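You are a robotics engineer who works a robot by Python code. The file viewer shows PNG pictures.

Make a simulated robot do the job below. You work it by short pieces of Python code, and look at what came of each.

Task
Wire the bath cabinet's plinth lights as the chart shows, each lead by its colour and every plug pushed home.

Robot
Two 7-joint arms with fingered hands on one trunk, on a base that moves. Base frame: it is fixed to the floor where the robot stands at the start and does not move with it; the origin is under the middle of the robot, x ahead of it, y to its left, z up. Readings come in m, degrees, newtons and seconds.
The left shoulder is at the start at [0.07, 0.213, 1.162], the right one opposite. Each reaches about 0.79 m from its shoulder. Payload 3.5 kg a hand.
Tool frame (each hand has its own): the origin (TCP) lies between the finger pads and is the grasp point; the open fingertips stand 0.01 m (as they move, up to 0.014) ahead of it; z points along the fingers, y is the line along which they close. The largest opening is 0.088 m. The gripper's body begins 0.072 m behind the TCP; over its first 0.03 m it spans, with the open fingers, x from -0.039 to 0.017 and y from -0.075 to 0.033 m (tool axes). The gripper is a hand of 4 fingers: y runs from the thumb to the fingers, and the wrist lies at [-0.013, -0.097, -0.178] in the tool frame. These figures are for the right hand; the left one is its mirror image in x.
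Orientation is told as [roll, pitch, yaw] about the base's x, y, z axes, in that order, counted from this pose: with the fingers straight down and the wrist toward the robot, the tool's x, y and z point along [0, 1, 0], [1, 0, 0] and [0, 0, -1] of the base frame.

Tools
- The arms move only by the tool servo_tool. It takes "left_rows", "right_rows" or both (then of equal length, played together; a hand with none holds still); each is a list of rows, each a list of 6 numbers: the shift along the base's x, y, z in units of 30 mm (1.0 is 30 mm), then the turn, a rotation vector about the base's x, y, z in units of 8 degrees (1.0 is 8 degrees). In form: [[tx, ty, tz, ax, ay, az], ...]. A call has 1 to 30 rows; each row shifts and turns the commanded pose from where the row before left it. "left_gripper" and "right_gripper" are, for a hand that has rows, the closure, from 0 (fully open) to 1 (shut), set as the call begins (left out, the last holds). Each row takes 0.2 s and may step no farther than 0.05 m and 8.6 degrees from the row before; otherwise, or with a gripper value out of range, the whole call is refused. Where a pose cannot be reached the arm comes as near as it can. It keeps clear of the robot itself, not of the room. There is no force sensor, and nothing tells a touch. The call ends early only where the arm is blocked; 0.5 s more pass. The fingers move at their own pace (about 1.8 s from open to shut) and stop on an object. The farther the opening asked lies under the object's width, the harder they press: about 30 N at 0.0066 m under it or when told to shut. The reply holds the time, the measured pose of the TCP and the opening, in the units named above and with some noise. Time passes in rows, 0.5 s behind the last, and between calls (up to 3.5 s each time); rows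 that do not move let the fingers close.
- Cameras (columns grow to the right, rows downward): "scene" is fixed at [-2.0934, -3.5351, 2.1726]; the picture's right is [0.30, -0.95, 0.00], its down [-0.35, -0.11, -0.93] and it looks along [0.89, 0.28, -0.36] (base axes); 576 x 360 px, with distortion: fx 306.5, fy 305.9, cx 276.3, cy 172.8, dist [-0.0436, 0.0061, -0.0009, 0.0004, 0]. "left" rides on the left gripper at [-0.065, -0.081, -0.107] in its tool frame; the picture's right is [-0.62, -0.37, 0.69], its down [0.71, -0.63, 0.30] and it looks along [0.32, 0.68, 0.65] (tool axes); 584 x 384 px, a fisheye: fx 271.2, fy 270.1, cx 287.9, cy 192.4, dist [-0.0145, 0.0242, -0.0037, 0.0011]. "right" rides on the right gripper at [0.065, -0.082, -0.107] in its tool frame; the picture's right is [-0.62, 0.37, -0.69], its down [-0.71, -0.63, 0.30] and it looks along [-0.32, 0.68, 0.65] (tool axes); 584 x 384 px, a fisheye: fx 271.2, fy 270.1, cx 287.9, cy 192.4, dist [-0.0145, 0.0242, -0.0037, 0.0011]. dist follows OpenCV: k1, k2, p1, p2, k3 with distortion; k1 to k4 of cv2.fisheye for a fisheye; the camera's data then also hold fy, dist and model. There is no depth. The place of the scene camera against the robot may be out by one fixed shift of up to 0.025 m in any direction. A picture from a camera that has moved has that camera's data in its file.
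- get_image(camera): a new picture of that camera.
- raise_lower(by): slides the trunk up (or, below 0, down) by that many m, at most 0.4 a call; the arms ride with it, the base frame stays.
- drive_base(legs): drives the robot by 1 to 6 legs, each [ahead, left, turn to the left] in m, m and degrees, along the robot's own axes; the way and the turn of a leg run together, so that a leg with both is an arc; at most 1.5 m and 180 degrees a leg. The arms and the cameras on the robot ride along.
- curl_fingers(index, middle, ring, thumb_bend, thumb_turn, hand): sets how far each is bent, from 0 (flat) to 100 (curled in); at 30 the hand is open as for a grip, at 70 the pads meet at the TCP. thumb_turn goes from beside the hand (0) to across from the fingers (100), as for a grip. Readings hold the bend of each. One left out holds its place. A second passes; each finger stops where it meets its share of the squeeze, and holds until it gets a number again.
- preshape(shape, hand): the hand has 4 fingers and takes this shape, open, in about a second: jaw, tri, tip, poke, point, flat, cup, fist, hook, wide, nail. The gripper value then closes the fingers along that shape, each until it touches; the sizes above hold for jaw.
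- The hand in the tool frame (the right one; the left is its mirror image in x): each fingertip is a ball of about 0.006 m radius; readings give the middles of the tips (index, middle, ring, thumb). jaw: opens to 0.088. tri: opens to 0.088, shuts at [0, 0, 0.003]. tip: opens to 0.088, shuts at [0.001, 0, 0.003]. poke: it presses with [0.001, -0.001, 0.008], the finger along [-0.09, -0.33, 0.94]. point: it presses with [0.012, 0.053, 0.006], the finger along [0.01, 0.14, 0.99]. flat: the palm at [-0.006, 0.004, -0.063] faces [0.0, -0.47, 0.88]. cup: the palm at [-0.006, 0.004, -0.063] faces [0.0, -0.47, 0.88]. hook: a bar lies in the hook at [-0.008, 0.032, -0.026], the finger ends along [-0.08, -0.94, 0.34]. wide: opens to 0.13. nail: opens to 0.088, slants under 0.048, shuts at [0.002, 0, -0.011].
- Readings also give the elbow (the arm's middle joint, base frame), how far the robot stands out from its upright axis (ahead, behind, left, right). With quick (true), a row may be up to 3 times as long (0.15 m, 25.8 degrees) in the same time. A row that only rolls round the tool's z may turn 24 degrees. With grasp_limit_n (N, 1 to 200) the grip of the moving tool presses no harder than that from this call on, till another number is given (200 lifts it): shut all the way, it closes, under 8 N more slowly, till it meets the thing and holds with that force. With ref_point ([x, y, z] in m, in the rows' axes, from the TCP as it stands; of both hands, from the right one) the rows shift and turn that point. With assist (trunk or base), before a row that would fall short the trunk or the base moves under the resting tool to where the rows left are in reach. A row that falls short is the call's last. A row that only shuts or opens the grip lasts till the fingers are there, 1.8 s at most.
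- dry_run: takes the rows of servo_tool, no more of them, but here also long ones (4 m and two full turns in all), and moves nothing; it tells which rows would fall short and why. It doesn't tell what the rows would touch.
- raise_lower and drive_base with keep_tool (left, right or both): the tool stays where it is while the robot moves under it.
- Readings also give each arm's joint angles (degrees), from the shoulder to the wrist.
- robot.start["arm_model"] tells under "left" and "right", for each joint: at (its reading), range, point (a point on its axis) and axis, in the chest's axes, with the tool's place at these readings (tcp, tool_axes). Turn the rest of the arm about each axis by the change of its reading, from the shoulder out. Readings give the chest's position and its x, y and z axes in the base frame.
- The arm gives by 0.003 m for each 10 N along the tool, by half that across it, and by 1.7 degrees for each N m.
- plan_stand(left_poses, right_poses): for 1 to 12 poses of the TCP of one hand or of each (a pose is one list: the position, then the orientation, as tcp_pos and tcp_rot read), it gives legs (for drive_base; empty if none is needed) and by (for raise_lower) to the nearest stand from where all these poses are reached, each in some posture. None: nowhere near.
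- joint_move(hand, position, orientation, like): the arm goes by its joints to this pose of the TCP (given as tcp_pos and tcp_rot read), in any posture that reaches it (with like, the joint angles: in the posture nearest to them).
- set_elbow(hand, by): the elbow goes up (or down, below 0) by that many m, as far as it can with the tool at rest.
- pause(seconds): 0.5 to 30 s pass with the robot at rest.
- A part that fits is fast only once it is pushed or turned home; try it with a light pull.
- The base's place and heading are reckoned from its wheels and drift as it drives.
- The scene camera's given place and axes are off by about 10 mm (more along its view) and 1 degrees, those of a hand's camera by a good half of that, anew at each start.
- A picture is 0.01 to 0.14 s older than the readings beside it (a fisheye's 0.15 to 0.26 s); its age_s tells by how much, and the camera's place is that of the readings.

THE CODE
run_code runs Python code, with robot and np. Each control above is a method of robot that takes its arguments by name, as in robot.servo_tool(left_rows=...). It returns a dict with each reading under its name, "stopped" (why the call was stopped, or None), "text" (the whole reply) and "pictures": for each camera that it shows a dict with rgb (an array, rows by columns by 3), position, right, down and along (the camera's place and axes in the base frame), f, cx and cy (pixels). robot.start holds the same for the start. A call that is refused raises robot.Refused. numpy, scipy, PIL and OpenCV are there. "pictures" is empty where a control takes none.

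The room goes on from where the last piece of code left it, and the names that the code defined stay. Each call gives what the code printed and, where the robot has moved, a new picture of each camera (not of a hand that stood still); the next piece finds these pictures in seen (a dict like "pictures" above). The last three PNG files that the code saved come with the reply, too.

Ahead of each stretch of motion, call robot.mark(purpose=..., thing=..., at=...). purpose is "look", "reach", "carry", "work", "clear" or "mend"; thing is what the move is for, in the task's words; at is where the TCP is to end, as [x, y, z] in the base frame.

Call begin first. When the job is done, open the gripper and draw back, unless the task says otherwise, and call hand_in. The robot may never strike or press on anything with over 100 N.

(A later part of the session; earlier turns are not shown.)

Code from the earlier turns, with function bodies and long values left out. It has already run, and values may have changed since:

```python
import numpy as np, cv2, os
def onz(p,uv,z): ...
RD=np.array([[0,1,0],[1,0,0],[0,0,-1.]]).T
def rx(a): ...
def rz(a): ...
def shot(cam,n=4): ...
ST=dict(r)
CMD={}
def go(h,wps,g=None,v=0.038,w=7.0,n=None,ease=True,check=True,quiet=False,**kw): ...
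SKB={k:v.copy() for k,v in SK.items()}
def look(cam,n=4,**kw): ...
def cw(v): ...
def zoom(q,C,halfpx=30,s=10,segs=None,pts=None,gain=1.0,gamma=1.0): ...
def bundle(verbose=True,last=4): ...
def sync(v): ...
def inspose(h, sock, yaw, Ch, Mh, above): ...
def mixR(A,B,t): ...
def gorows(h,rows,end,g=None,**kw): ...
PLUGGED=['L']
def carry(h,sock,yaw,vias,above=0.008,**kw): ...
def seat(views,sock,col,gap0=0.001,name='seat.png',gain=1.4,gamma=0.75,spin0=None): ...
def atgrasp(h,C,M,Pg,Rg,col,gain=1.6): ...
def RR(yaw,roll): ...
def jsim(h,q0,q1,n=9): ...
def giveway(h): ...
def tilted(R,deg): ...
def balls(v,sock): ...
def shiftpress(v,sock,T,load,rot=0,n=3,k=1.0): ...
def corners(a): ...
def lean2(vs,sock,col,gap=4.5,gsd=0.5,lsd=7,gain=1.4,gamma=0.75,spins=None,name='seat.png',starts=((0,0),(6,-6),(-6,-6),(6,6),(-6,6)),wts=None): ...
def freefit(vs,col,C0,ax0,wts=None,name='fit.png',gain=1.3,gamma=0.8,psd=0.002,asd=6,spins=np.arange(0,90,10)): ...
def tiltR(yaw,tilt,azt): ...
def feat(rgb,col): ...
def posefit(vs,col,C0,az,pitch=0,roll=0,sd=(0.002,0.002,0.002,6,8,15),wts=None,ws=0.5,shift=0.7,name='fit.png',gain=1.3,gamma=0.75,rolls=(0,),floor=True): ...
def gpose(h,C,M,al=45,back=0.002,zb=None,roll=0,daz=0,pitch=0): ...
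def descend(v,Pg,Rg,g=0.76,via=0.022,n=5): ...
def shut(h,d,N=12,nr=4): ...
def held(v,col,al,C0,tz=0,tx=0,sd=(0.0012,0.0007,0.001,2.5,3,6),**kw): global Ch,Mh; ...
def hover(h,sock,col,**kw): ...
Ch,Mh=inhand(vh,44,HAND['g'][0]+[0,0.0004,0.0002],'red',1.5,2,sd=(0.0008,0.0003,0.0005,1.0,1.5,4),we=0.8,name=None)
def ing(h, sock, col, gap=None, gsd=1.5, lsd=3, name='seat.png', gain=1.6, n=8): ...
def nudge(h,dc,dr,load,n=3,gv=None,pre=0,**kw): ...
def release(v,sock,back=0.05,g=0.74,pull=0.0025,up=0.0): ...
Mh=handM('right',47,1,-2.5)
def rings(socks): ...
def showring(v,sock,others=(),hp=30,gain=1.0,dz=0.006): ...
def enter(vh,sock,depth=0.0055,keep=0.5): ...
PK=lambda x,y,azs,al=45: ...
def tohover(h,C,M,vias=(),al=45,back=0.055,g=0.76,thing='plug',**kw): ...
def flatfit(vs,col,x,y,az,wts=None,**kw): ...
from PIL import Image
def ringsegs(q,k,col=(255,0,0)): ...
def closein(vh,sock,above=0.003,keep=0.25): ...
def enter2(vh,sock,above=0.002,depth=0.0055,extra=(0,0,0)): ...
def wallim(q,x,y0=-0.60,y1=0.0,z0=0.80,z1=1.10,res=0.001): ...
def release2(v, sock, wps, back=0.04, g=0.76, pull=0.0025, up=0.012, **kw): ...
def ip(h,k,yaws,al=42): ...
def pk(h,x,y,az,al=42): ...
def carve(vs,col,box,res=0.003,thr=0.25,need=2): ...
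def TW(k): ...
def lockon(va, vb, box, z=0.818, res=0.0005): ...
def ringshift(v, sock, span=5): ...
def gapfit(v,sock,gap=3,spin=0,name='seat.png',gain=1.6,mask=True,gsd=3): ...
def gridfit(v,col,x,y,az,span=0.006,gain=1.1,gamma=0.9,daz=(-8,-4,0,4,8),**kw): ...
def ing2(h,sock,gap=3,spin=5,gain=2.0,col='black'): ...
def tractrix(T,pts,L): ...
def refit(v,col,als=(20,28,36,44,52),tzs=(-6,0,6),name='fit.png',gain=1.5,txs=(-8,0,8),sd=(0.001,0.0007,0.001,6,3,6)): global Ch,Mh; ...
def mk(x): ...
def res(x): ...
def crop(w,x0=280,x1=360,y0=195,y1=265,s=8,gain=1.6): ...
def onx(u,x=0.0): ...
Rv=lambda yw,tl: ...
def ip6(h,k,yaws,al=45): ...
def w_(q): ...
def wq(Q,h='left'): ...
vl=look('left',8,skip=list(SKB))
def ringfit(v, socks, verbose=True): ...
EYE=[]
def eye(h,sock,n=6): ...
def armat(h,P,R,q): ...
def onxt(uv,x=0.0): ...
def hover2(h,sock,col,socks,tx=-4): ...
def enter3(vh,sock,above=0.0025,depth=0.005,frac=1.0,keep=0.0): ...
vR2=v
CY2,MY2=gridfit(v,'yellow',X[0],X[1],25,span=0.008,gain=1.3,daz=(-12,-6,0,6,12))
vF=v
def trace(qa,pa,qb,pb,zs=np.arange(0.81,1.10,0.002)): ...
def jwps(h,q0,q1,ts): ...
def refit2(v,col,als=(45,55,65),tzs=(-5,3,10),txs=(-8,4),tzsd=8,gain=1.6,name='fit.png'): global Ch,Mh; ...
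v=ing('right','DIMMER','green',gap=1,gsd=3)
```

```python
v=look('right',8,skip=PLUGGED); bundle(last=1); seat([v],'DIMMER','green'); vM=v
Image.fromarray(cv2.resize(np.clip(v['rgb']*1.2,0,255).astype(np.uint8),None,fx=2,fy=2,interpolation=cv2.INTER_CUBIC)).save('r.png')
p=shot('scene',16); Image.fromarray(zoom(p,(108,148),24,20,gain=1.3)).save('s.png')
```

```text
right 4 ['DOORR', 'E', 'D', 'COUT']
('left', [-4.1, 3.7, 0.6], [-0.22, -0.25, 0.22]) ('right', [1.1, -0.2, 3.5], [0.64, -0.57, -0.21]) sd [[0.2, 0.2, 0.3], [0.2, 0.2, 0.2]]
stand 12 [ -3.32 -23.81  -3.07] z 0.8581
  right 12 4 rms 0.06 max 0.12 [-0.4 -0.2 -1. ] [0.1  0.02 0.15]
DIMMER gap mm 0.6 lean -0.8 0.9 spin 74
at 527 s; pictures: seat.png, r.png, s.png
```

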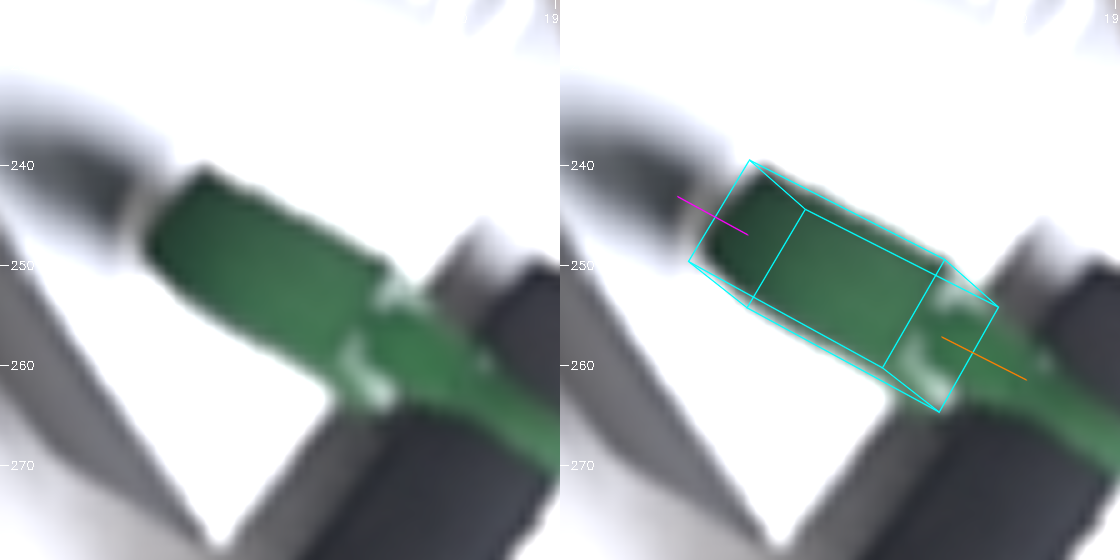

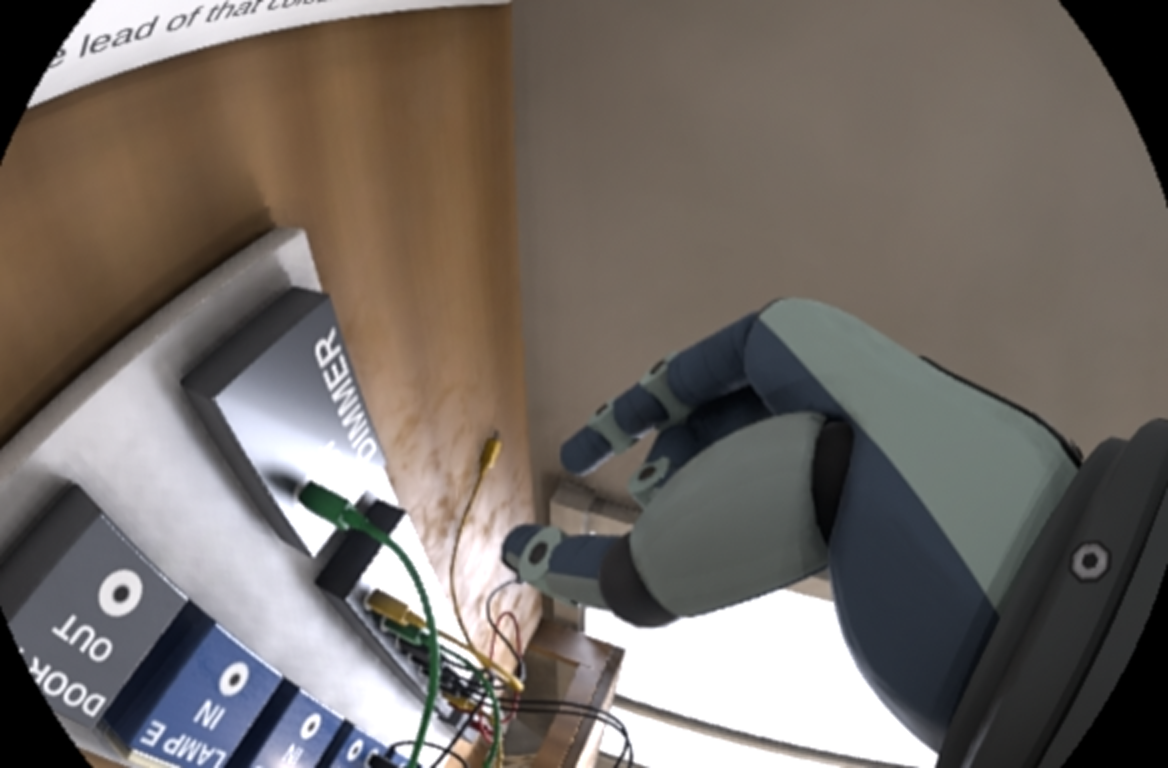

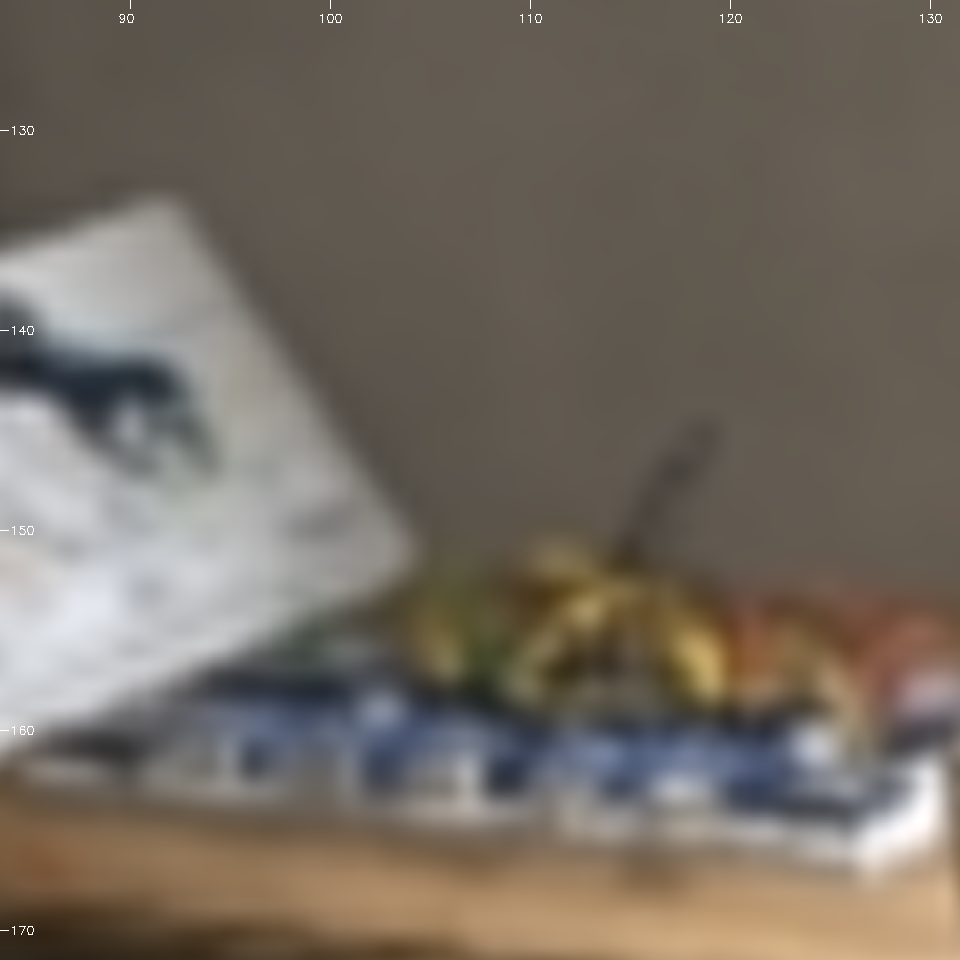

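```python
C,M=flatfit([vM,vR2,vF],'yellow',CY2[0],CY2[1],22,sd=(0.001,0.001,0.0005,4,1.5,2),gain=1.3,gamma=0.9)
Pg,Rg=gpose('right',C,M,41,daz=-3); Ph=Pg-Rg[:,2]*0.032+[0,0,0.028]
q0=np.array(ST['right_joint angles']); q1=armat('right',Ph,Rg,[75,60,0,55,20,5,100]); armat('right',Pg,Rg,q1); jsim('right',q0,q1,6)
```

```text
yellow centre [ 0.9533 -0.3496  0.8172] az 32.4 pitch 0.0 roll 22.6 shifts [-0.5  0.7 -0.3  0.3] costs [(-435.0, 23)]
q [ 91.  66. -18.  70.  10.  26.  89.] e 0.0000 elbow [ 0.64 -0.27  1.25] j5 [ 0.75 -0.31  1.06] wrist [ 0.77 -0.34  1.  ] j7 [ 0.82 -0.35  0.96]
q [60. 63.  8. 50. 12. 18. 93.] e 0.0000 elbow [ 0.62 -0.27  1.18] j5 [ 0.76 -0.3   1.  ] wrist [ 0.79 -0.33  0.95] j7 [ 0.83 -0.34  0.91]
  tcp [ 0.748 -0.088  0.989] rpy [-42.  -0.   2.] wrist [0.65 0.02 1.13] j5 [0.59 0.04 1.16] elbow [ 0.5  -0.05  1.35]
  tcp [ 0.792 -0.117  0.936] rpy [-27.  -5.  -8.] wrist [ 0.69 -0.03  1.09] j5 [ 0.64 -0.01  1.13] elbow [ 0.55 -0.08  1.32]
  tcp [ 0.833 -0.158  0.893] rpy [-11.  -7. -20.] wrist [ 0.73 -0.1   1.06] j5 [ 0.68 -0.07  1.11] elbow [ 0.58 -0.12  1.3 ]
  tcp [ 0.872 -0.212  0.867] rpy [  6.  -8. -34.] wrist [ 0.75 -0.17  1.03] j5 [ 0.72 -0.14  1.08] elbow [ 0.61 -0.16  1.28]
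  tcp [ 0.906 -0.28   0.859] rpy [ 23.  -5. -48.] wrist [ 0.77 -0.25  1.01] j5 [ 0.74 -0.22  1.06] elbow [ 0.63 -0.21  1.26]
  tcp [ 0.932 -0.363  0.871] rpy [ 41.  -0. -61.] wrist [ 0.77 -0.34  1.  ] j5 [ 0.75 -0.31  1.06] elbow [ 0.64 -0.27  1.25]
at 527 s; pictures: fit.png
```

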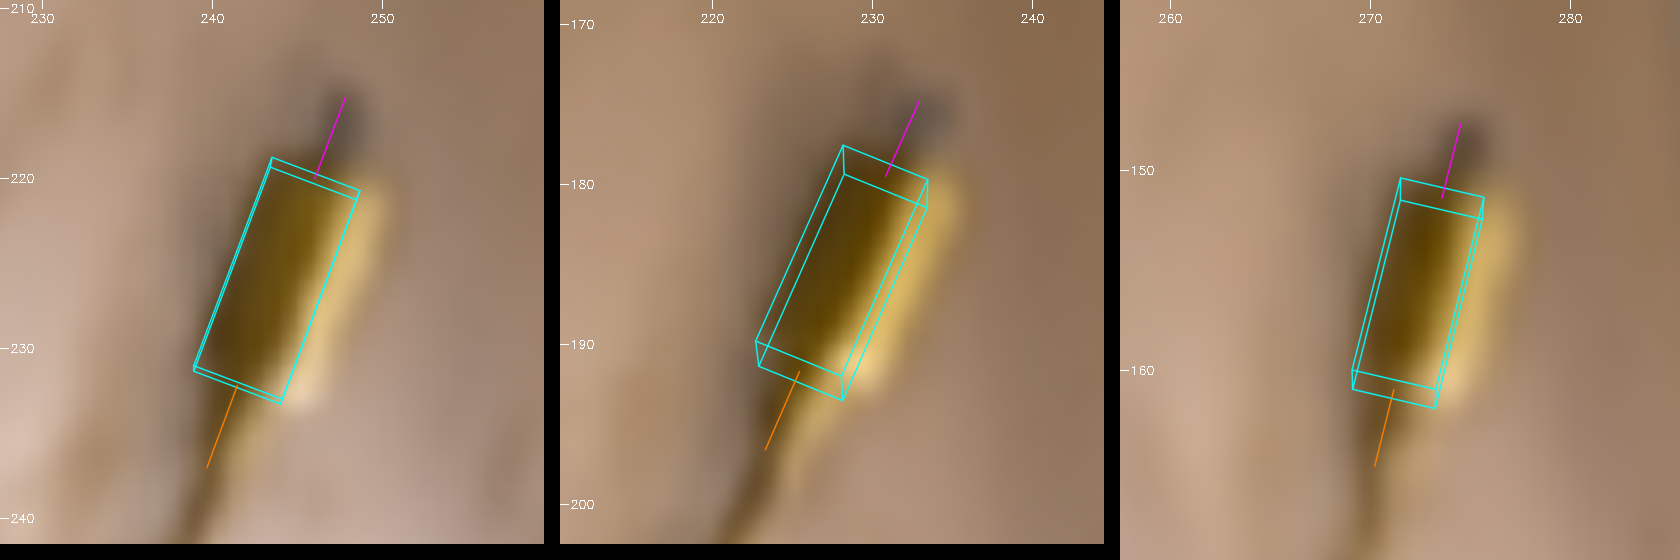

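```python
C=np.array([0.955,-0.352,0.8181]); M=rz(25); Pg,Rg=gpose('right',C,M,41); Ph=Pg-Rg[:,2]*0.032+[0,0,0.03]
sync(vM); P0,R0_=CMD['right']
wps=[((0.83,-0.14,0.965),mixR(R0_,Rg,0.35)),((0.90,-0.27,0.92),mixR(R0_,Rg,0.75)),(Ph,Rg)]
q=q0
for P_,R_ in wps: q=armat('right',P_,R_,q)
robot.mark(purpose='reach',thing='yellow lead, plug for DOOR R OUT',at=list(map(float,Pg)))
r=go('right',wps,g=0.76,v=0.038,w=7.5); print(ST['right_elbow'])
```

```text
q [114.  33. -12.  83.  49.  -4.  41.] e 0.0000 elbow [ 0.57 -0.12  1.35] j5 [ 0.67 -0.04  1.16] wrist [ 0.72 -0.07  1.12] j7 [ 0.75 -0.09  1.08]
q [118.  60. -19.  82.  36.  20.  64.] e 0.0000 elbow [ 0.63 -0.24  1.32] j5 [ 0.73 -0.19  1.12] wrist [ 0.76 -0.23  1.06] j7 [ 0.8  -0.25  1.03]
q [105.  82.  -3.  69.  22.  30.  66.] e 0.0000 elbow [ 0.64 -0.33  1.25] j5 [ 0.75 -0.31  1.07] wrist [ 0.78 -0.33  1.  ] j7 [ 0.82 -0.35  0.97]
right 16 rows; stopped None pos [ 0.9301 -0.3645  0.8746] err mm [-2.2 -1.2  0.4] rot err [ 0.2 -0.   0.3] w 0.0226 q [112.8, 82.3, -11.0, 70.5, 20.8, 30.2, 65.3] chest z 1.268
[0.6333, -0.3348, 1.2559]
at 532 s; pictures: scene, right
```

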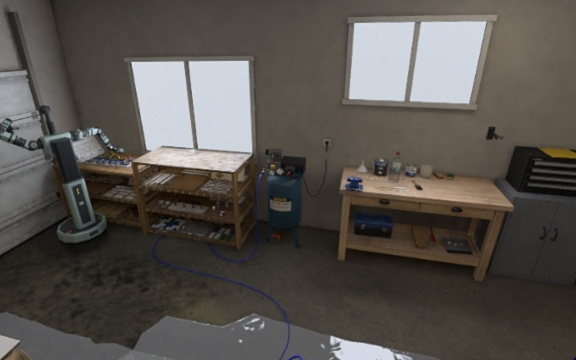

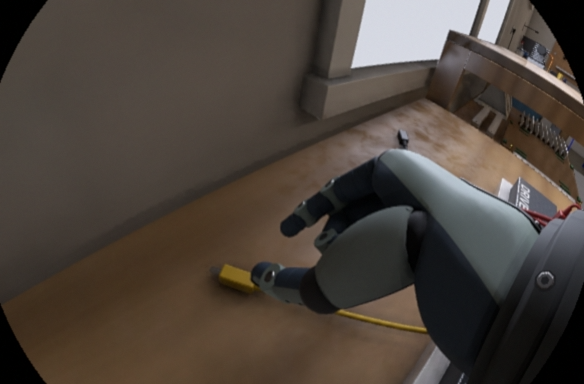

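```python
v=look('right',8,skip=list(SKB)); C,M=gridfit(v,'yellow',0.955,-0.352,26,span=0.007,gain=1.4,daz=(-8,-4,0,4,8)); vY=v
print([np.round(onz(cw(v),uv,0.818),3) for uv in [(401,130),(403,137),(405,146)]],TW('T3'))
```

```text
right 0 []
yellow centre [ 0.9516 -0.3513  0.8183] az 30.8 pitch 1.7 roll -0.9 shifts [] costs [(-182.0, -1)]
[array([ 0.991, -0.666,  0.818]), array([ 0.979, -0.649,  0.818]), array([ 0.966, -0.629,  0.818])] (array([ 0.9822, -0.6447,  0.8182]), np.float64(-50.055484829534116))
at 532 s; pictures: fit.png
```

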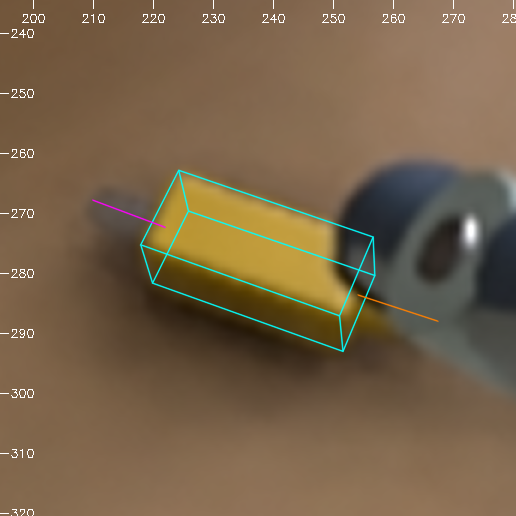

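```python
Pg,Rg=gpose('right',C,M,41,0.002,zb=0.8182,daz=-2); r=descend(v,Pg,Rg,n=4)
```

```text
right 4 rows; stopped None pos [ 0.9505 -0.3511  0.8214] err mm [2.4 2.9 1.3] rot err [-0.2 -0.1 -0.1] w 0.0227 q [60.8, 67.8, 17.7, 51.0, 13.8, 19.7, 82.7] chest z 1.2677
at 533 s; pictures: scene, right
```

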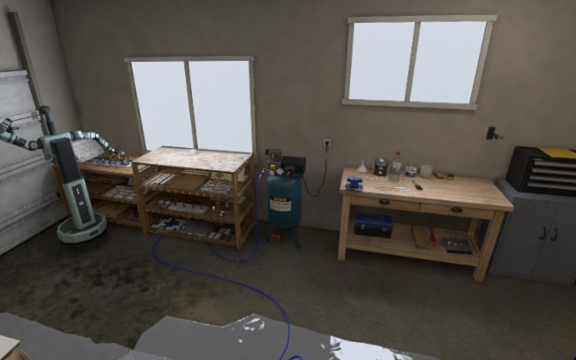

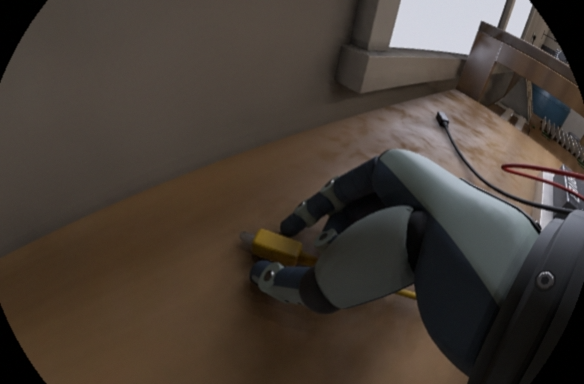

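```python
dfix=atgrasp('right',C,M,Pg,Rg,'yellow',gain=1.5)
```

```text
right 0 []
hand is off by (readings) mm [2.8 2.3 1.6] | plug seen along/across/az [-1.4 -0.5 -0.8] -> fix [-0.9 -1.2 -1.6]
at 533 s; pictures: t.png
```

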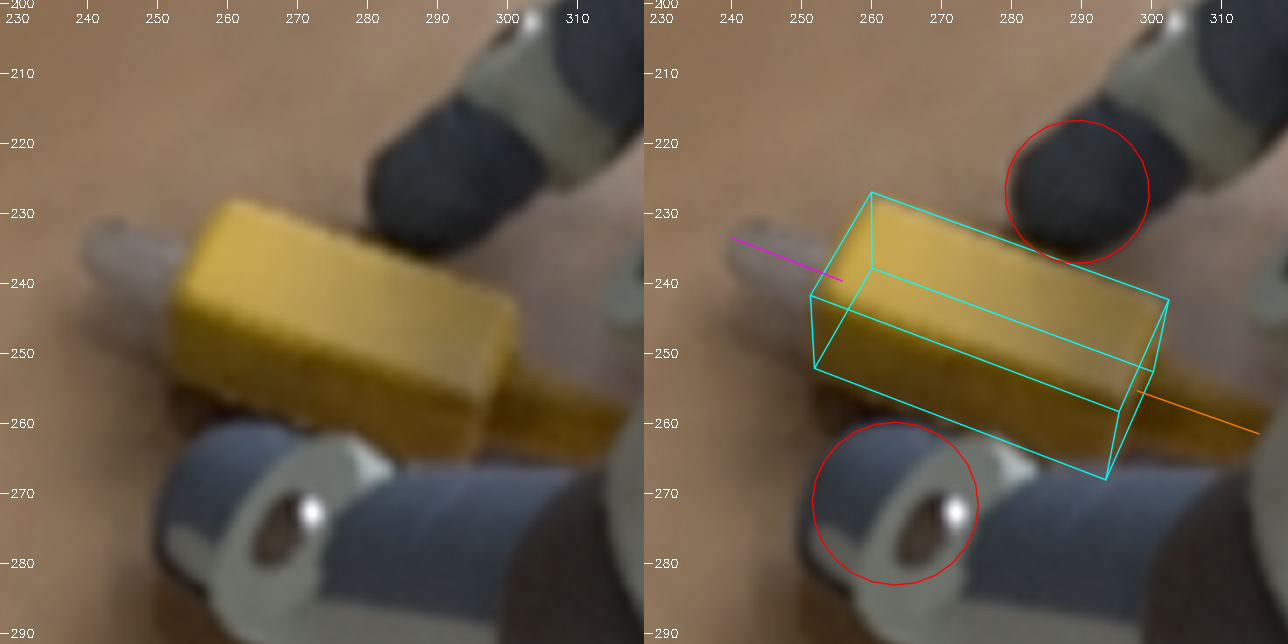

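```python
vY2=look('right',8,skip=list(SKB)); r=shut('right',dfix*[1.3,1.2,0.6],N=15)
```

```text
right 0 []
right 4 rows; stopped None pos [ 0.9501 -0.3515  0.8209] err [3.2 3.9 1.7] w 0.0068 q [60.4, 67.6, 17.8, 50.9, 13.8, 19.8, 83.0] chest z 1.2677
at 534 s; pictures: scene, right
```

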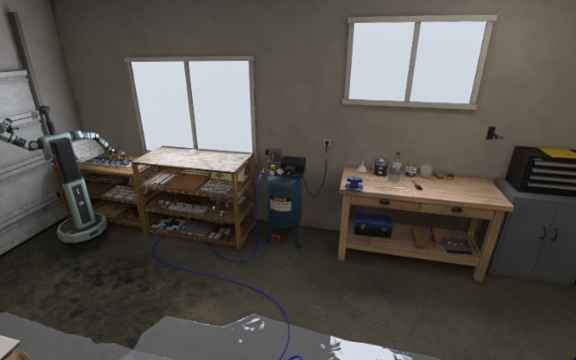

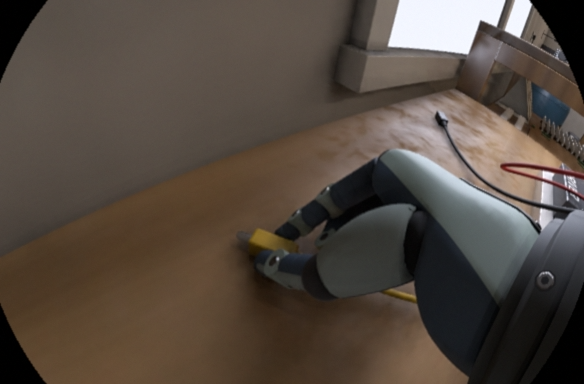

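```python
v=look('right',6,skip=list(SKB)); held(v,'yellow',41,Rg.T@(C-Pg),0,0,gain=1.5,sd=(0.0012,0.0007,0.001,2.5,3,3)); print(ST['right_fingertips'])
q0=np.array(ST['right_joint angles'])
for yaw in (10,20,30):
    Ph,Rh=inspose('right','DOORR',yaw,Ch,Mh,0.008); q1=armat('right',Ph,Rh,[99,20,0,95,50,0,25]); print('cam',np.round(Ph+Rh@[0.065,-0.082,-0.107],3))
print('card',[np.round(onz(cw(vF),(61,85),0.8125),3)],[np.round(onz(cw(vl),uv,0.8125),3) for uv in [(520,42),(457,51)]])
```

```text
right 0 []
in hand: d(mm) [ 0.5 -0.3  0.7] alpha,tz,tx [41.  -1.3  0.5] tip [ 0.019  -0.0015  0.0199]
pinch on the plug: along -2.5, side 0.9, up 0.6 mm
[[0.0019, 0.0086, 0.0034], [-0.007, -0.0033, -0.0416], [-0.0202, -0.0067, -0.0488], [0.0022, -0.0096, 0.0028]]
q [ 96.   8.   3.  92.  63. -10.  30.] e 0.0000 elbow [ 0.47 -0.02  1.27] j5 [0.48 0.02 1.05] wrist [ 0.53 -0.    1.02] j7 [ 0.57 -0.03  0.99]
cam [ 0.552 -0.     0.913]
q [97.  7.  2. 99. 62.  0. 31.] e 0.0000 elbow [ 0.46 -0.02  1.28] j5 [0.46 0.   1.05] wrist [ 0.52 -0.02  1.02] j7 [ 0.56 -0.04  0.99]
cam [ 0.534 -0.019  0.913]
q [ 97.   5.   1. 106.  62.  11.  33.] e 0.0000 elbow [ 0.46 -0.02  1.28] j5 [ 0.45 -0.02  1.05] wrist [ 0.5  -0.05  1.02] j7 [ 0.55 -0.06  0.99]
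cam [ 0.521 -0.042  0.913]
card [array([0.615, 0.034, 0.812])] [array([0.611, 0.041, 0.812]), array([0.61 , 0.229, 0.812])]
at 534 s; pictures: fit.png
```

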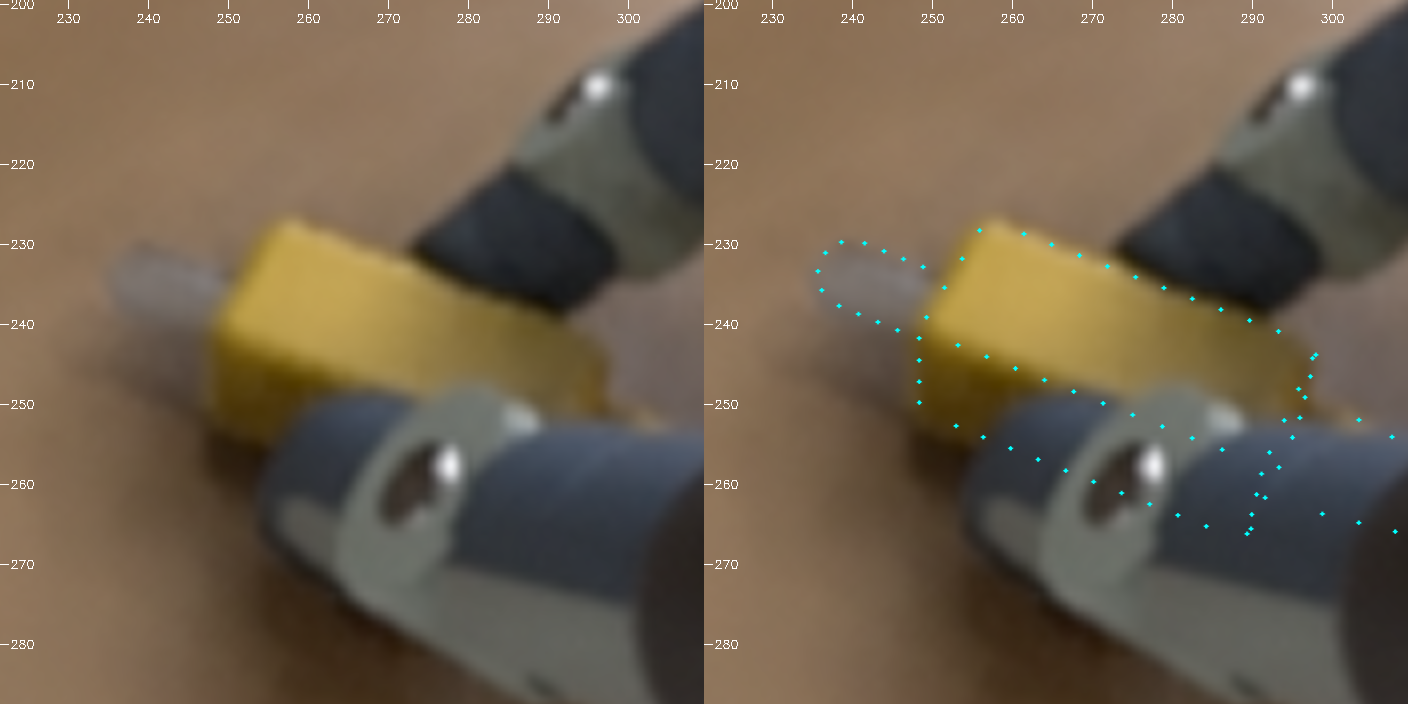

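```python
sync(v); r=carry('right','DOORR',42,[((0.945,-0.345,0.865),0.03),((0.90,-0.24,1.04),0.3),((0.79,-0.125,1.11),0.6),((0.675,-0.10,1.03),0.9),((0.652,-0.105,0.95),1.0)],above=0.008,v=0.033,w=7.0); print(ST['right_elbow'])
```

```text
right 25 rows; stopped None pos [ 0.6522 -0.1067  0.8926] err mm [-0.9  0.7 -0.8] rot err [-0.   0.4 -0.1] w 0.0055 q [92.6, -10.3, -15.2, 114.0, 46.6, 19.8, 41.4] chest z 1.2711
[0.3838, 0.0051, 1.2574]
at 541 s; pictures: scene, right
```

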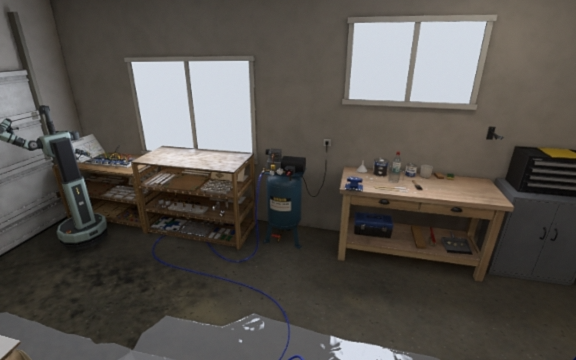

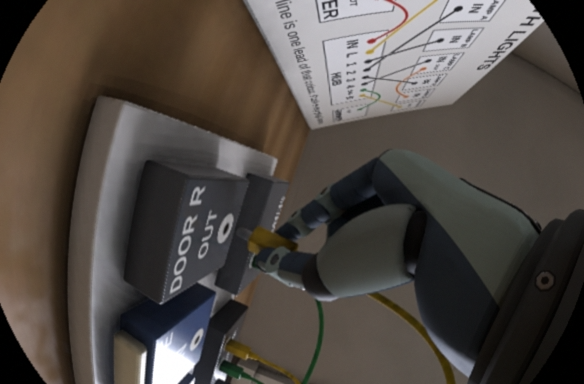

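```python
vh=hover2('right','DOORR','yellow',['DOORR','E'],tx=-1)
```

```text
right 1 ['DOORR']
('left', [-4.1, 3.7, 0.6], [-0.22, -0.25, 0.22]) ('right', [1.1, -0.2, 3.4], [0.64, -0.57, -0.21]) sd [[0.2, 0.2, 0.3], [0.2, 0.2, 0.2]]
stand 12 [ -3.26 -23.76  -3.07] z 0.8581
  right 12 1 rms 0.01 max 0.01 [-0.2 -0.1 -0.5] [ 0.    0.02 -0.01]
ringfit [-1.4  0.1 -0. ] [ 0.02  0.03 -0.04] camera at [ 0.5131 -0.0702  0.9126]
in hand: d(mm) [0.3 0.1 0.6] alpha,tz,tx [38.9 -0.  -2.6] tip [ 0.0193 -0.001   0.0199]
pinch on the plug: along -2.7, side 1.0, up 1.3 mm
tip - socket (mm) [0.3 0.7 6.9] axis [-0.01   0.041 -0.999]
uhz: index [ 9.5  1.6 31.5] thumb [-8.2  1.5 32. ] mid [ 0.6  1.5 31.7] | tool [1.7 8.3 2.9] [ 1.  -9.4  2.4] | hand-cmd xyz [ 0.2  0.3 -0.8]
at 541 s; pictures: fit.png, t.png
```

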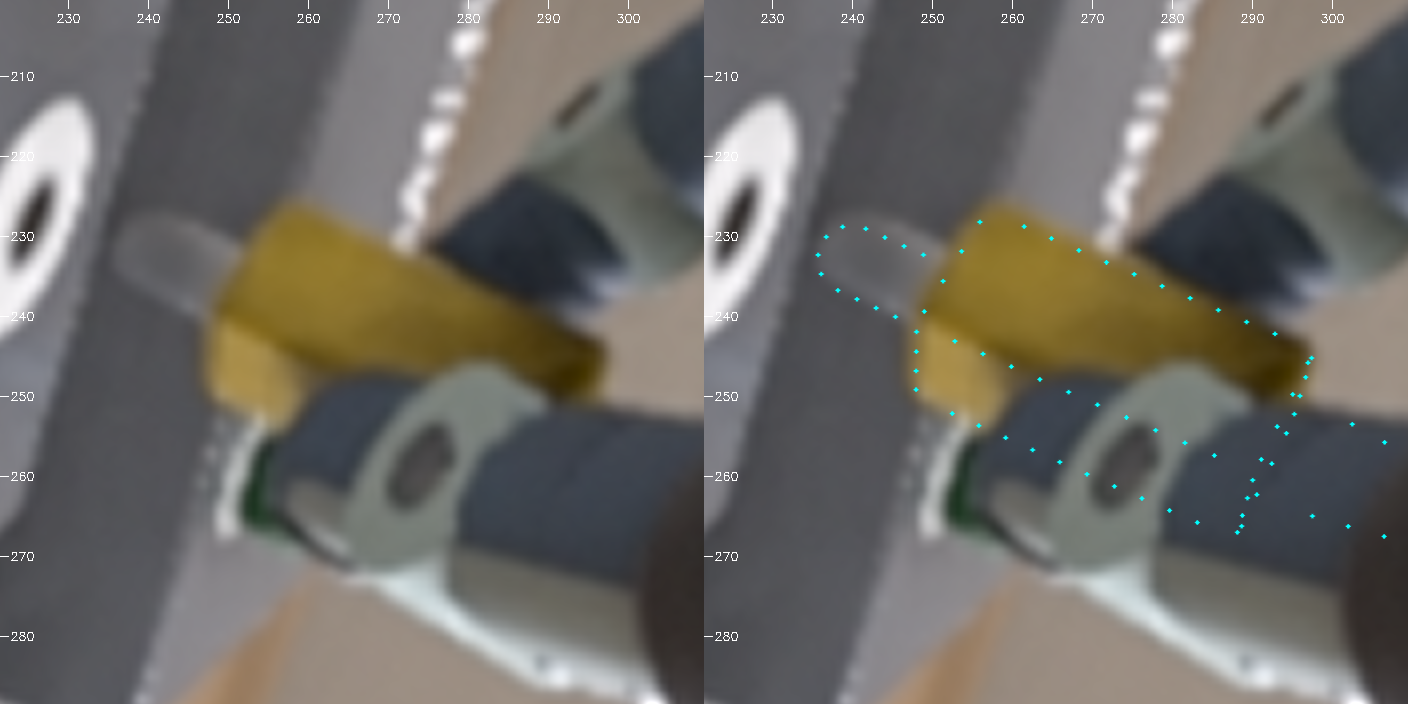

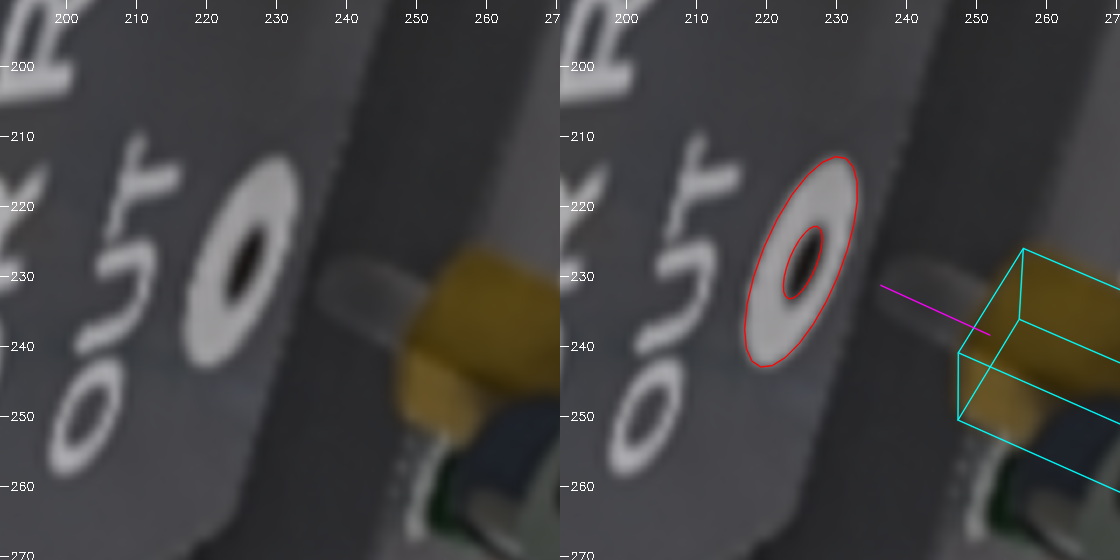

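```python
def step(h,d,n=2,**kw):
    P0,R0_=CMD[h]; d=np.array(d,float)/1000; return gorows(h,[list(map(float,d/n/0.03))+[0,0,0]]*n,(P0+d,R0_),**kw)
robot.mark(purpose='work',thing='push plug home in socket DOOR R OUT',at=list(map(float,CMD['right'][0]-[0,0,0.017])))
r=step('right',(-0.6,-0.7,-5.3),2)
```

```text
right 2 rows; stopped None pos [ 0.6519 -0.1082  0.8853] err [-0.6 -0.1 -2.8] w 0.0055 q [91.4, -10.3, -15.0, 113.1, 47.0, 19.6, 41.8] chest z 1.2711
at 541 s; pictures: scene, right
```

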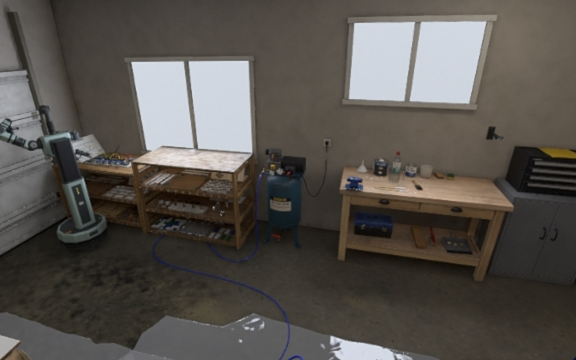

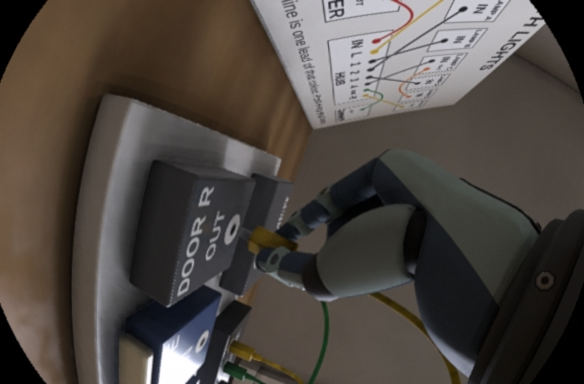

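```python
vh=hover2('right','DOORR','yellow',['DOORR','E'],tx=-1)
```

```text
right 1 ['DOORR']
('left', [-4.1, 3.7, 0.6], [-0.22, -0.25, 0.21]) ('right', [1.1, -0.1, 3.5], [0.64, -0.57, -0.21]) sd [[0.2, 0.2, 0.3], [0.2, 0.2, 0.2]]
stand 12 [ -3.42 -23.88  -3.06] z 0.8581
  right 12 1 rms 0.02 max 0.03 [0.4 0.2 2.5] [-0.01 -0.04  0.01]
ringfit [ 1.5 -0.1  2.3] [ 0.07 -0.02 -0.02] camera at [ 0.5131 -0.0714  0.9081]
in hand: d(mm) [0.  0.2 0.4] alpha,tz,tx [38.  -0.3 -2.5] tip [ 0.0192 -0.0009  0.02  ]
pinch on the plug: along -2.7, side 0.8, up 1.8 mm
tip - socket (mm) [ 0.6 -0.3  2.6] axis [-0.024  0.05  -0.998]
uhz: index [ 8.9  0.7 27.2] thumb [-8.8  0.6 27.7] mid [ 0.1  0.7 27.5] | tool [1.7 8.3 2.9] [ 1.  -9.4  2.4] | hand-cmd xyz [ 0.7 -0.2  0.1]
at 541 s; pictures: fit.png, t.png
```

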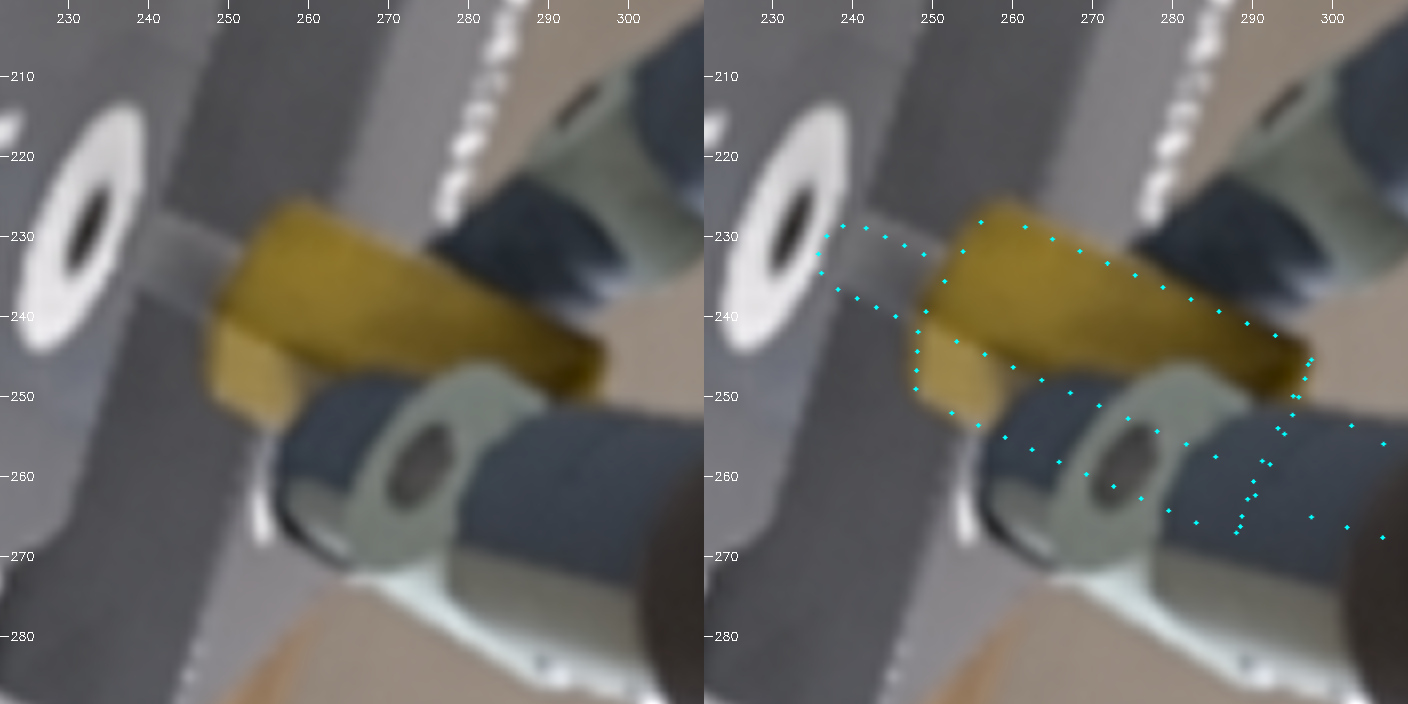

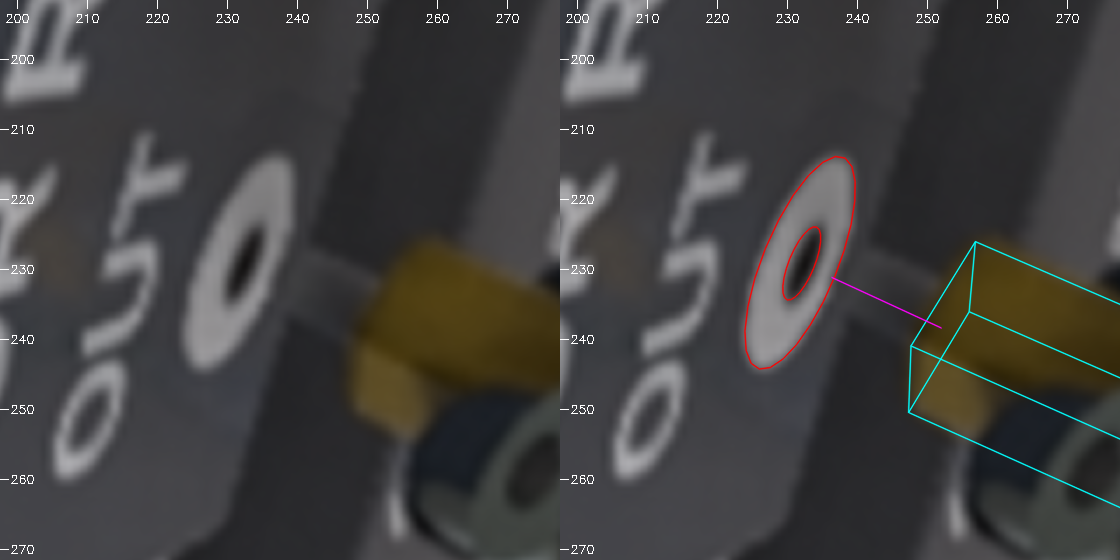

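```python
r=step('right',(-0.3,0.3,-7.0),3)
```

```text
right 3 rows; stopped None pos [ 0.6498 -0.107   0.8801] err [-2.4  0.8 -1. ] w 0.0067 q [90.3, -10.3, -14.9, 111.8, 47.5, 19.2, 42.1] chest z 1.2708
at 542 s; pictures: scene, right
```

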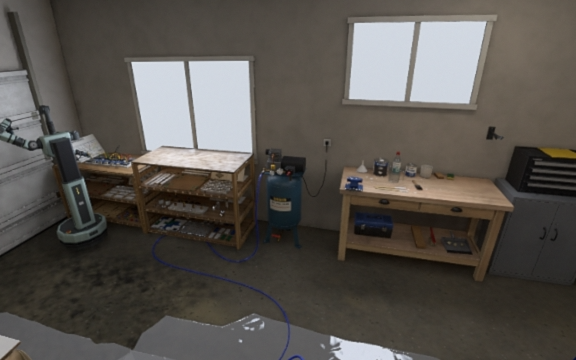

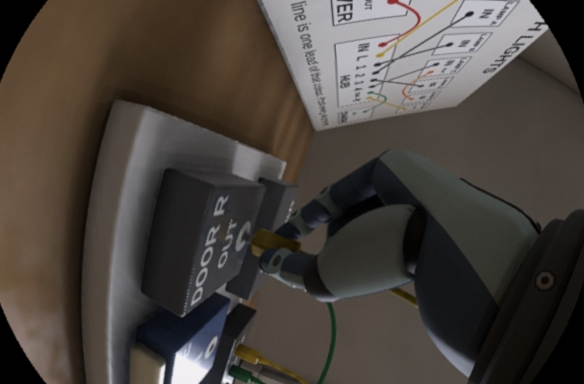

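```python
EYE[:]=['DOORR','E']; v=ing('right','DOORR','yellow'); showring(v,'DOORR',hp=40,dz=0.004,gain=1.5)
```

```text
right 0 []
ringfit [ 0.1 -0.  -0.5] [ 0.02  0.06 -0.01] camera at [ 0.5118 -0.0699  0.9009]
uhz: index [ 9.4  3.3 19.7] thumb [-7.   2.3 22. ] mid [ 1.2  2.8 20.8] | tool [2.5 8.8 2.8] [-0.2 -7.5  1.8] | hand-cmd xyz [-0.2  1.   0.1]
tip - socket (mm) [-0.7  1.2 -4.5] axis [-0.022  0.052 -0.998]
GAP 7.0 lean across (toward index) 1.8 along ray 4.1 spin -14 | hand offset across/along mm 1.0 -1.0
at 542 s; pictures: seat.png, t.png
```

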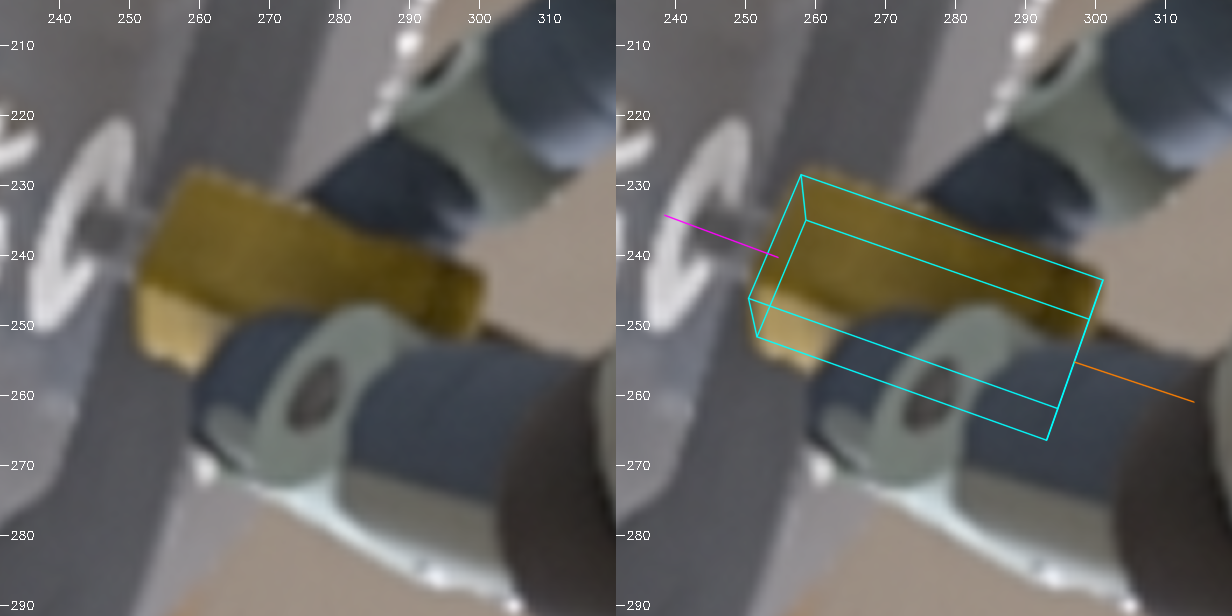

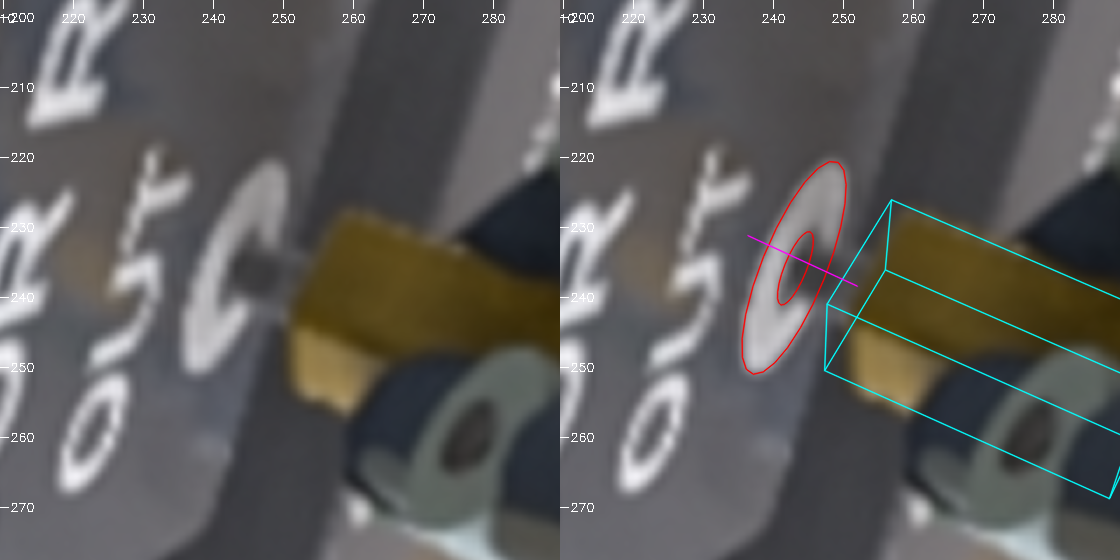

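```python
r=nudge('right',-0.8,0.6,7.0,n=3,pre=2,g=1.0,grasp_limit_n=23)
```

```text
right 5 rows; stopped None pos [ 0.6498 -0.1067  0.8791] err [-0.   2.7  5. ] w 0.0036 q [89.6, -10.5, -14.7, 111.1, 48.1, 18.8, 42.4] chest z 1.272
at 544 s; pictures: scene, right
```

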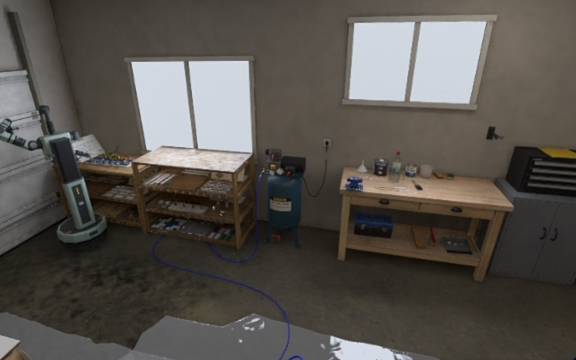

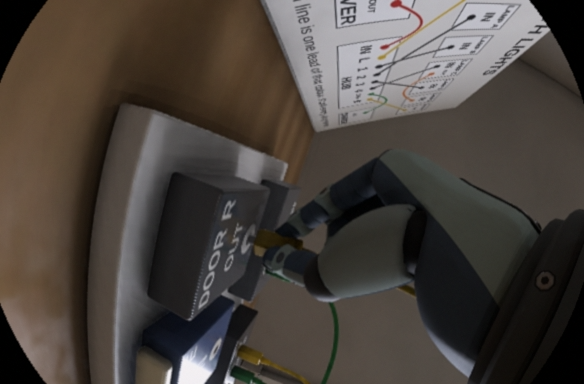

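```python
v=ing('right','DOORR','yellow',gap=4.5,gsd=3)
```

```text
right 0 []
ringfit [ 0.5  0.2 -0. ] [ 0.04  0.05 -0.01] camera at [ 0.5099 -0.0697  0.8968]
uhz: index [ 9.1  3.8 17.2] thumb [-6.5  4.1 18.7] mid [ 1.3  3.9 17.9] | tool [1.3 9.1 3.4] [ 0.  -6.4  1.9] | hand-cmd xyz [0.6 3.5 4. ]
tip - socket (mm) [-2.1  2.  -7.5] axis [-0.015  0.05  -0.999]
GAP 4.8 lean across (toward index) 4.8 along ray 3.3 spin -16 | hand offset across/along mm 1.4 -2.5
at 544 s; pictures: seat.png
```

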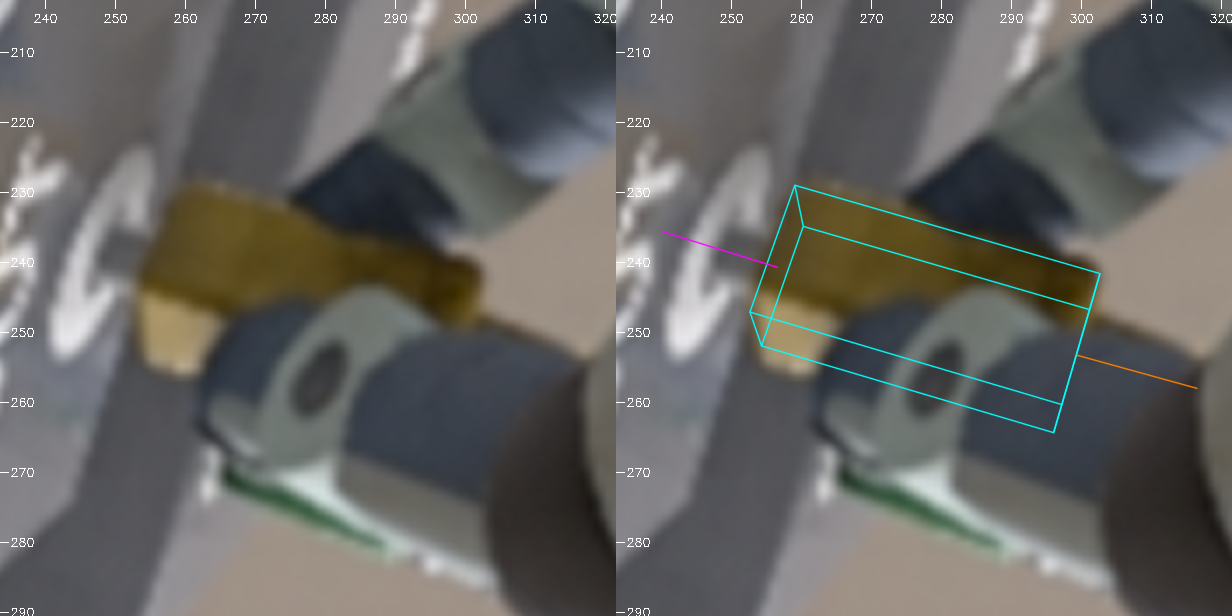

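```python
r=nudge('right',-2.2,1.6,6.0,n=3)
```

```text
right 3 rows; stopped None pos [ 0.6505 -0.1089  0.8744] err [2.1 3.6 6.3] w 0.0036 q [88.5, -10.4, -14.8, 110.6, 48.5, 19.1, 43.1] chest z 1.2719
at 545 s; pictures: scene, right
```

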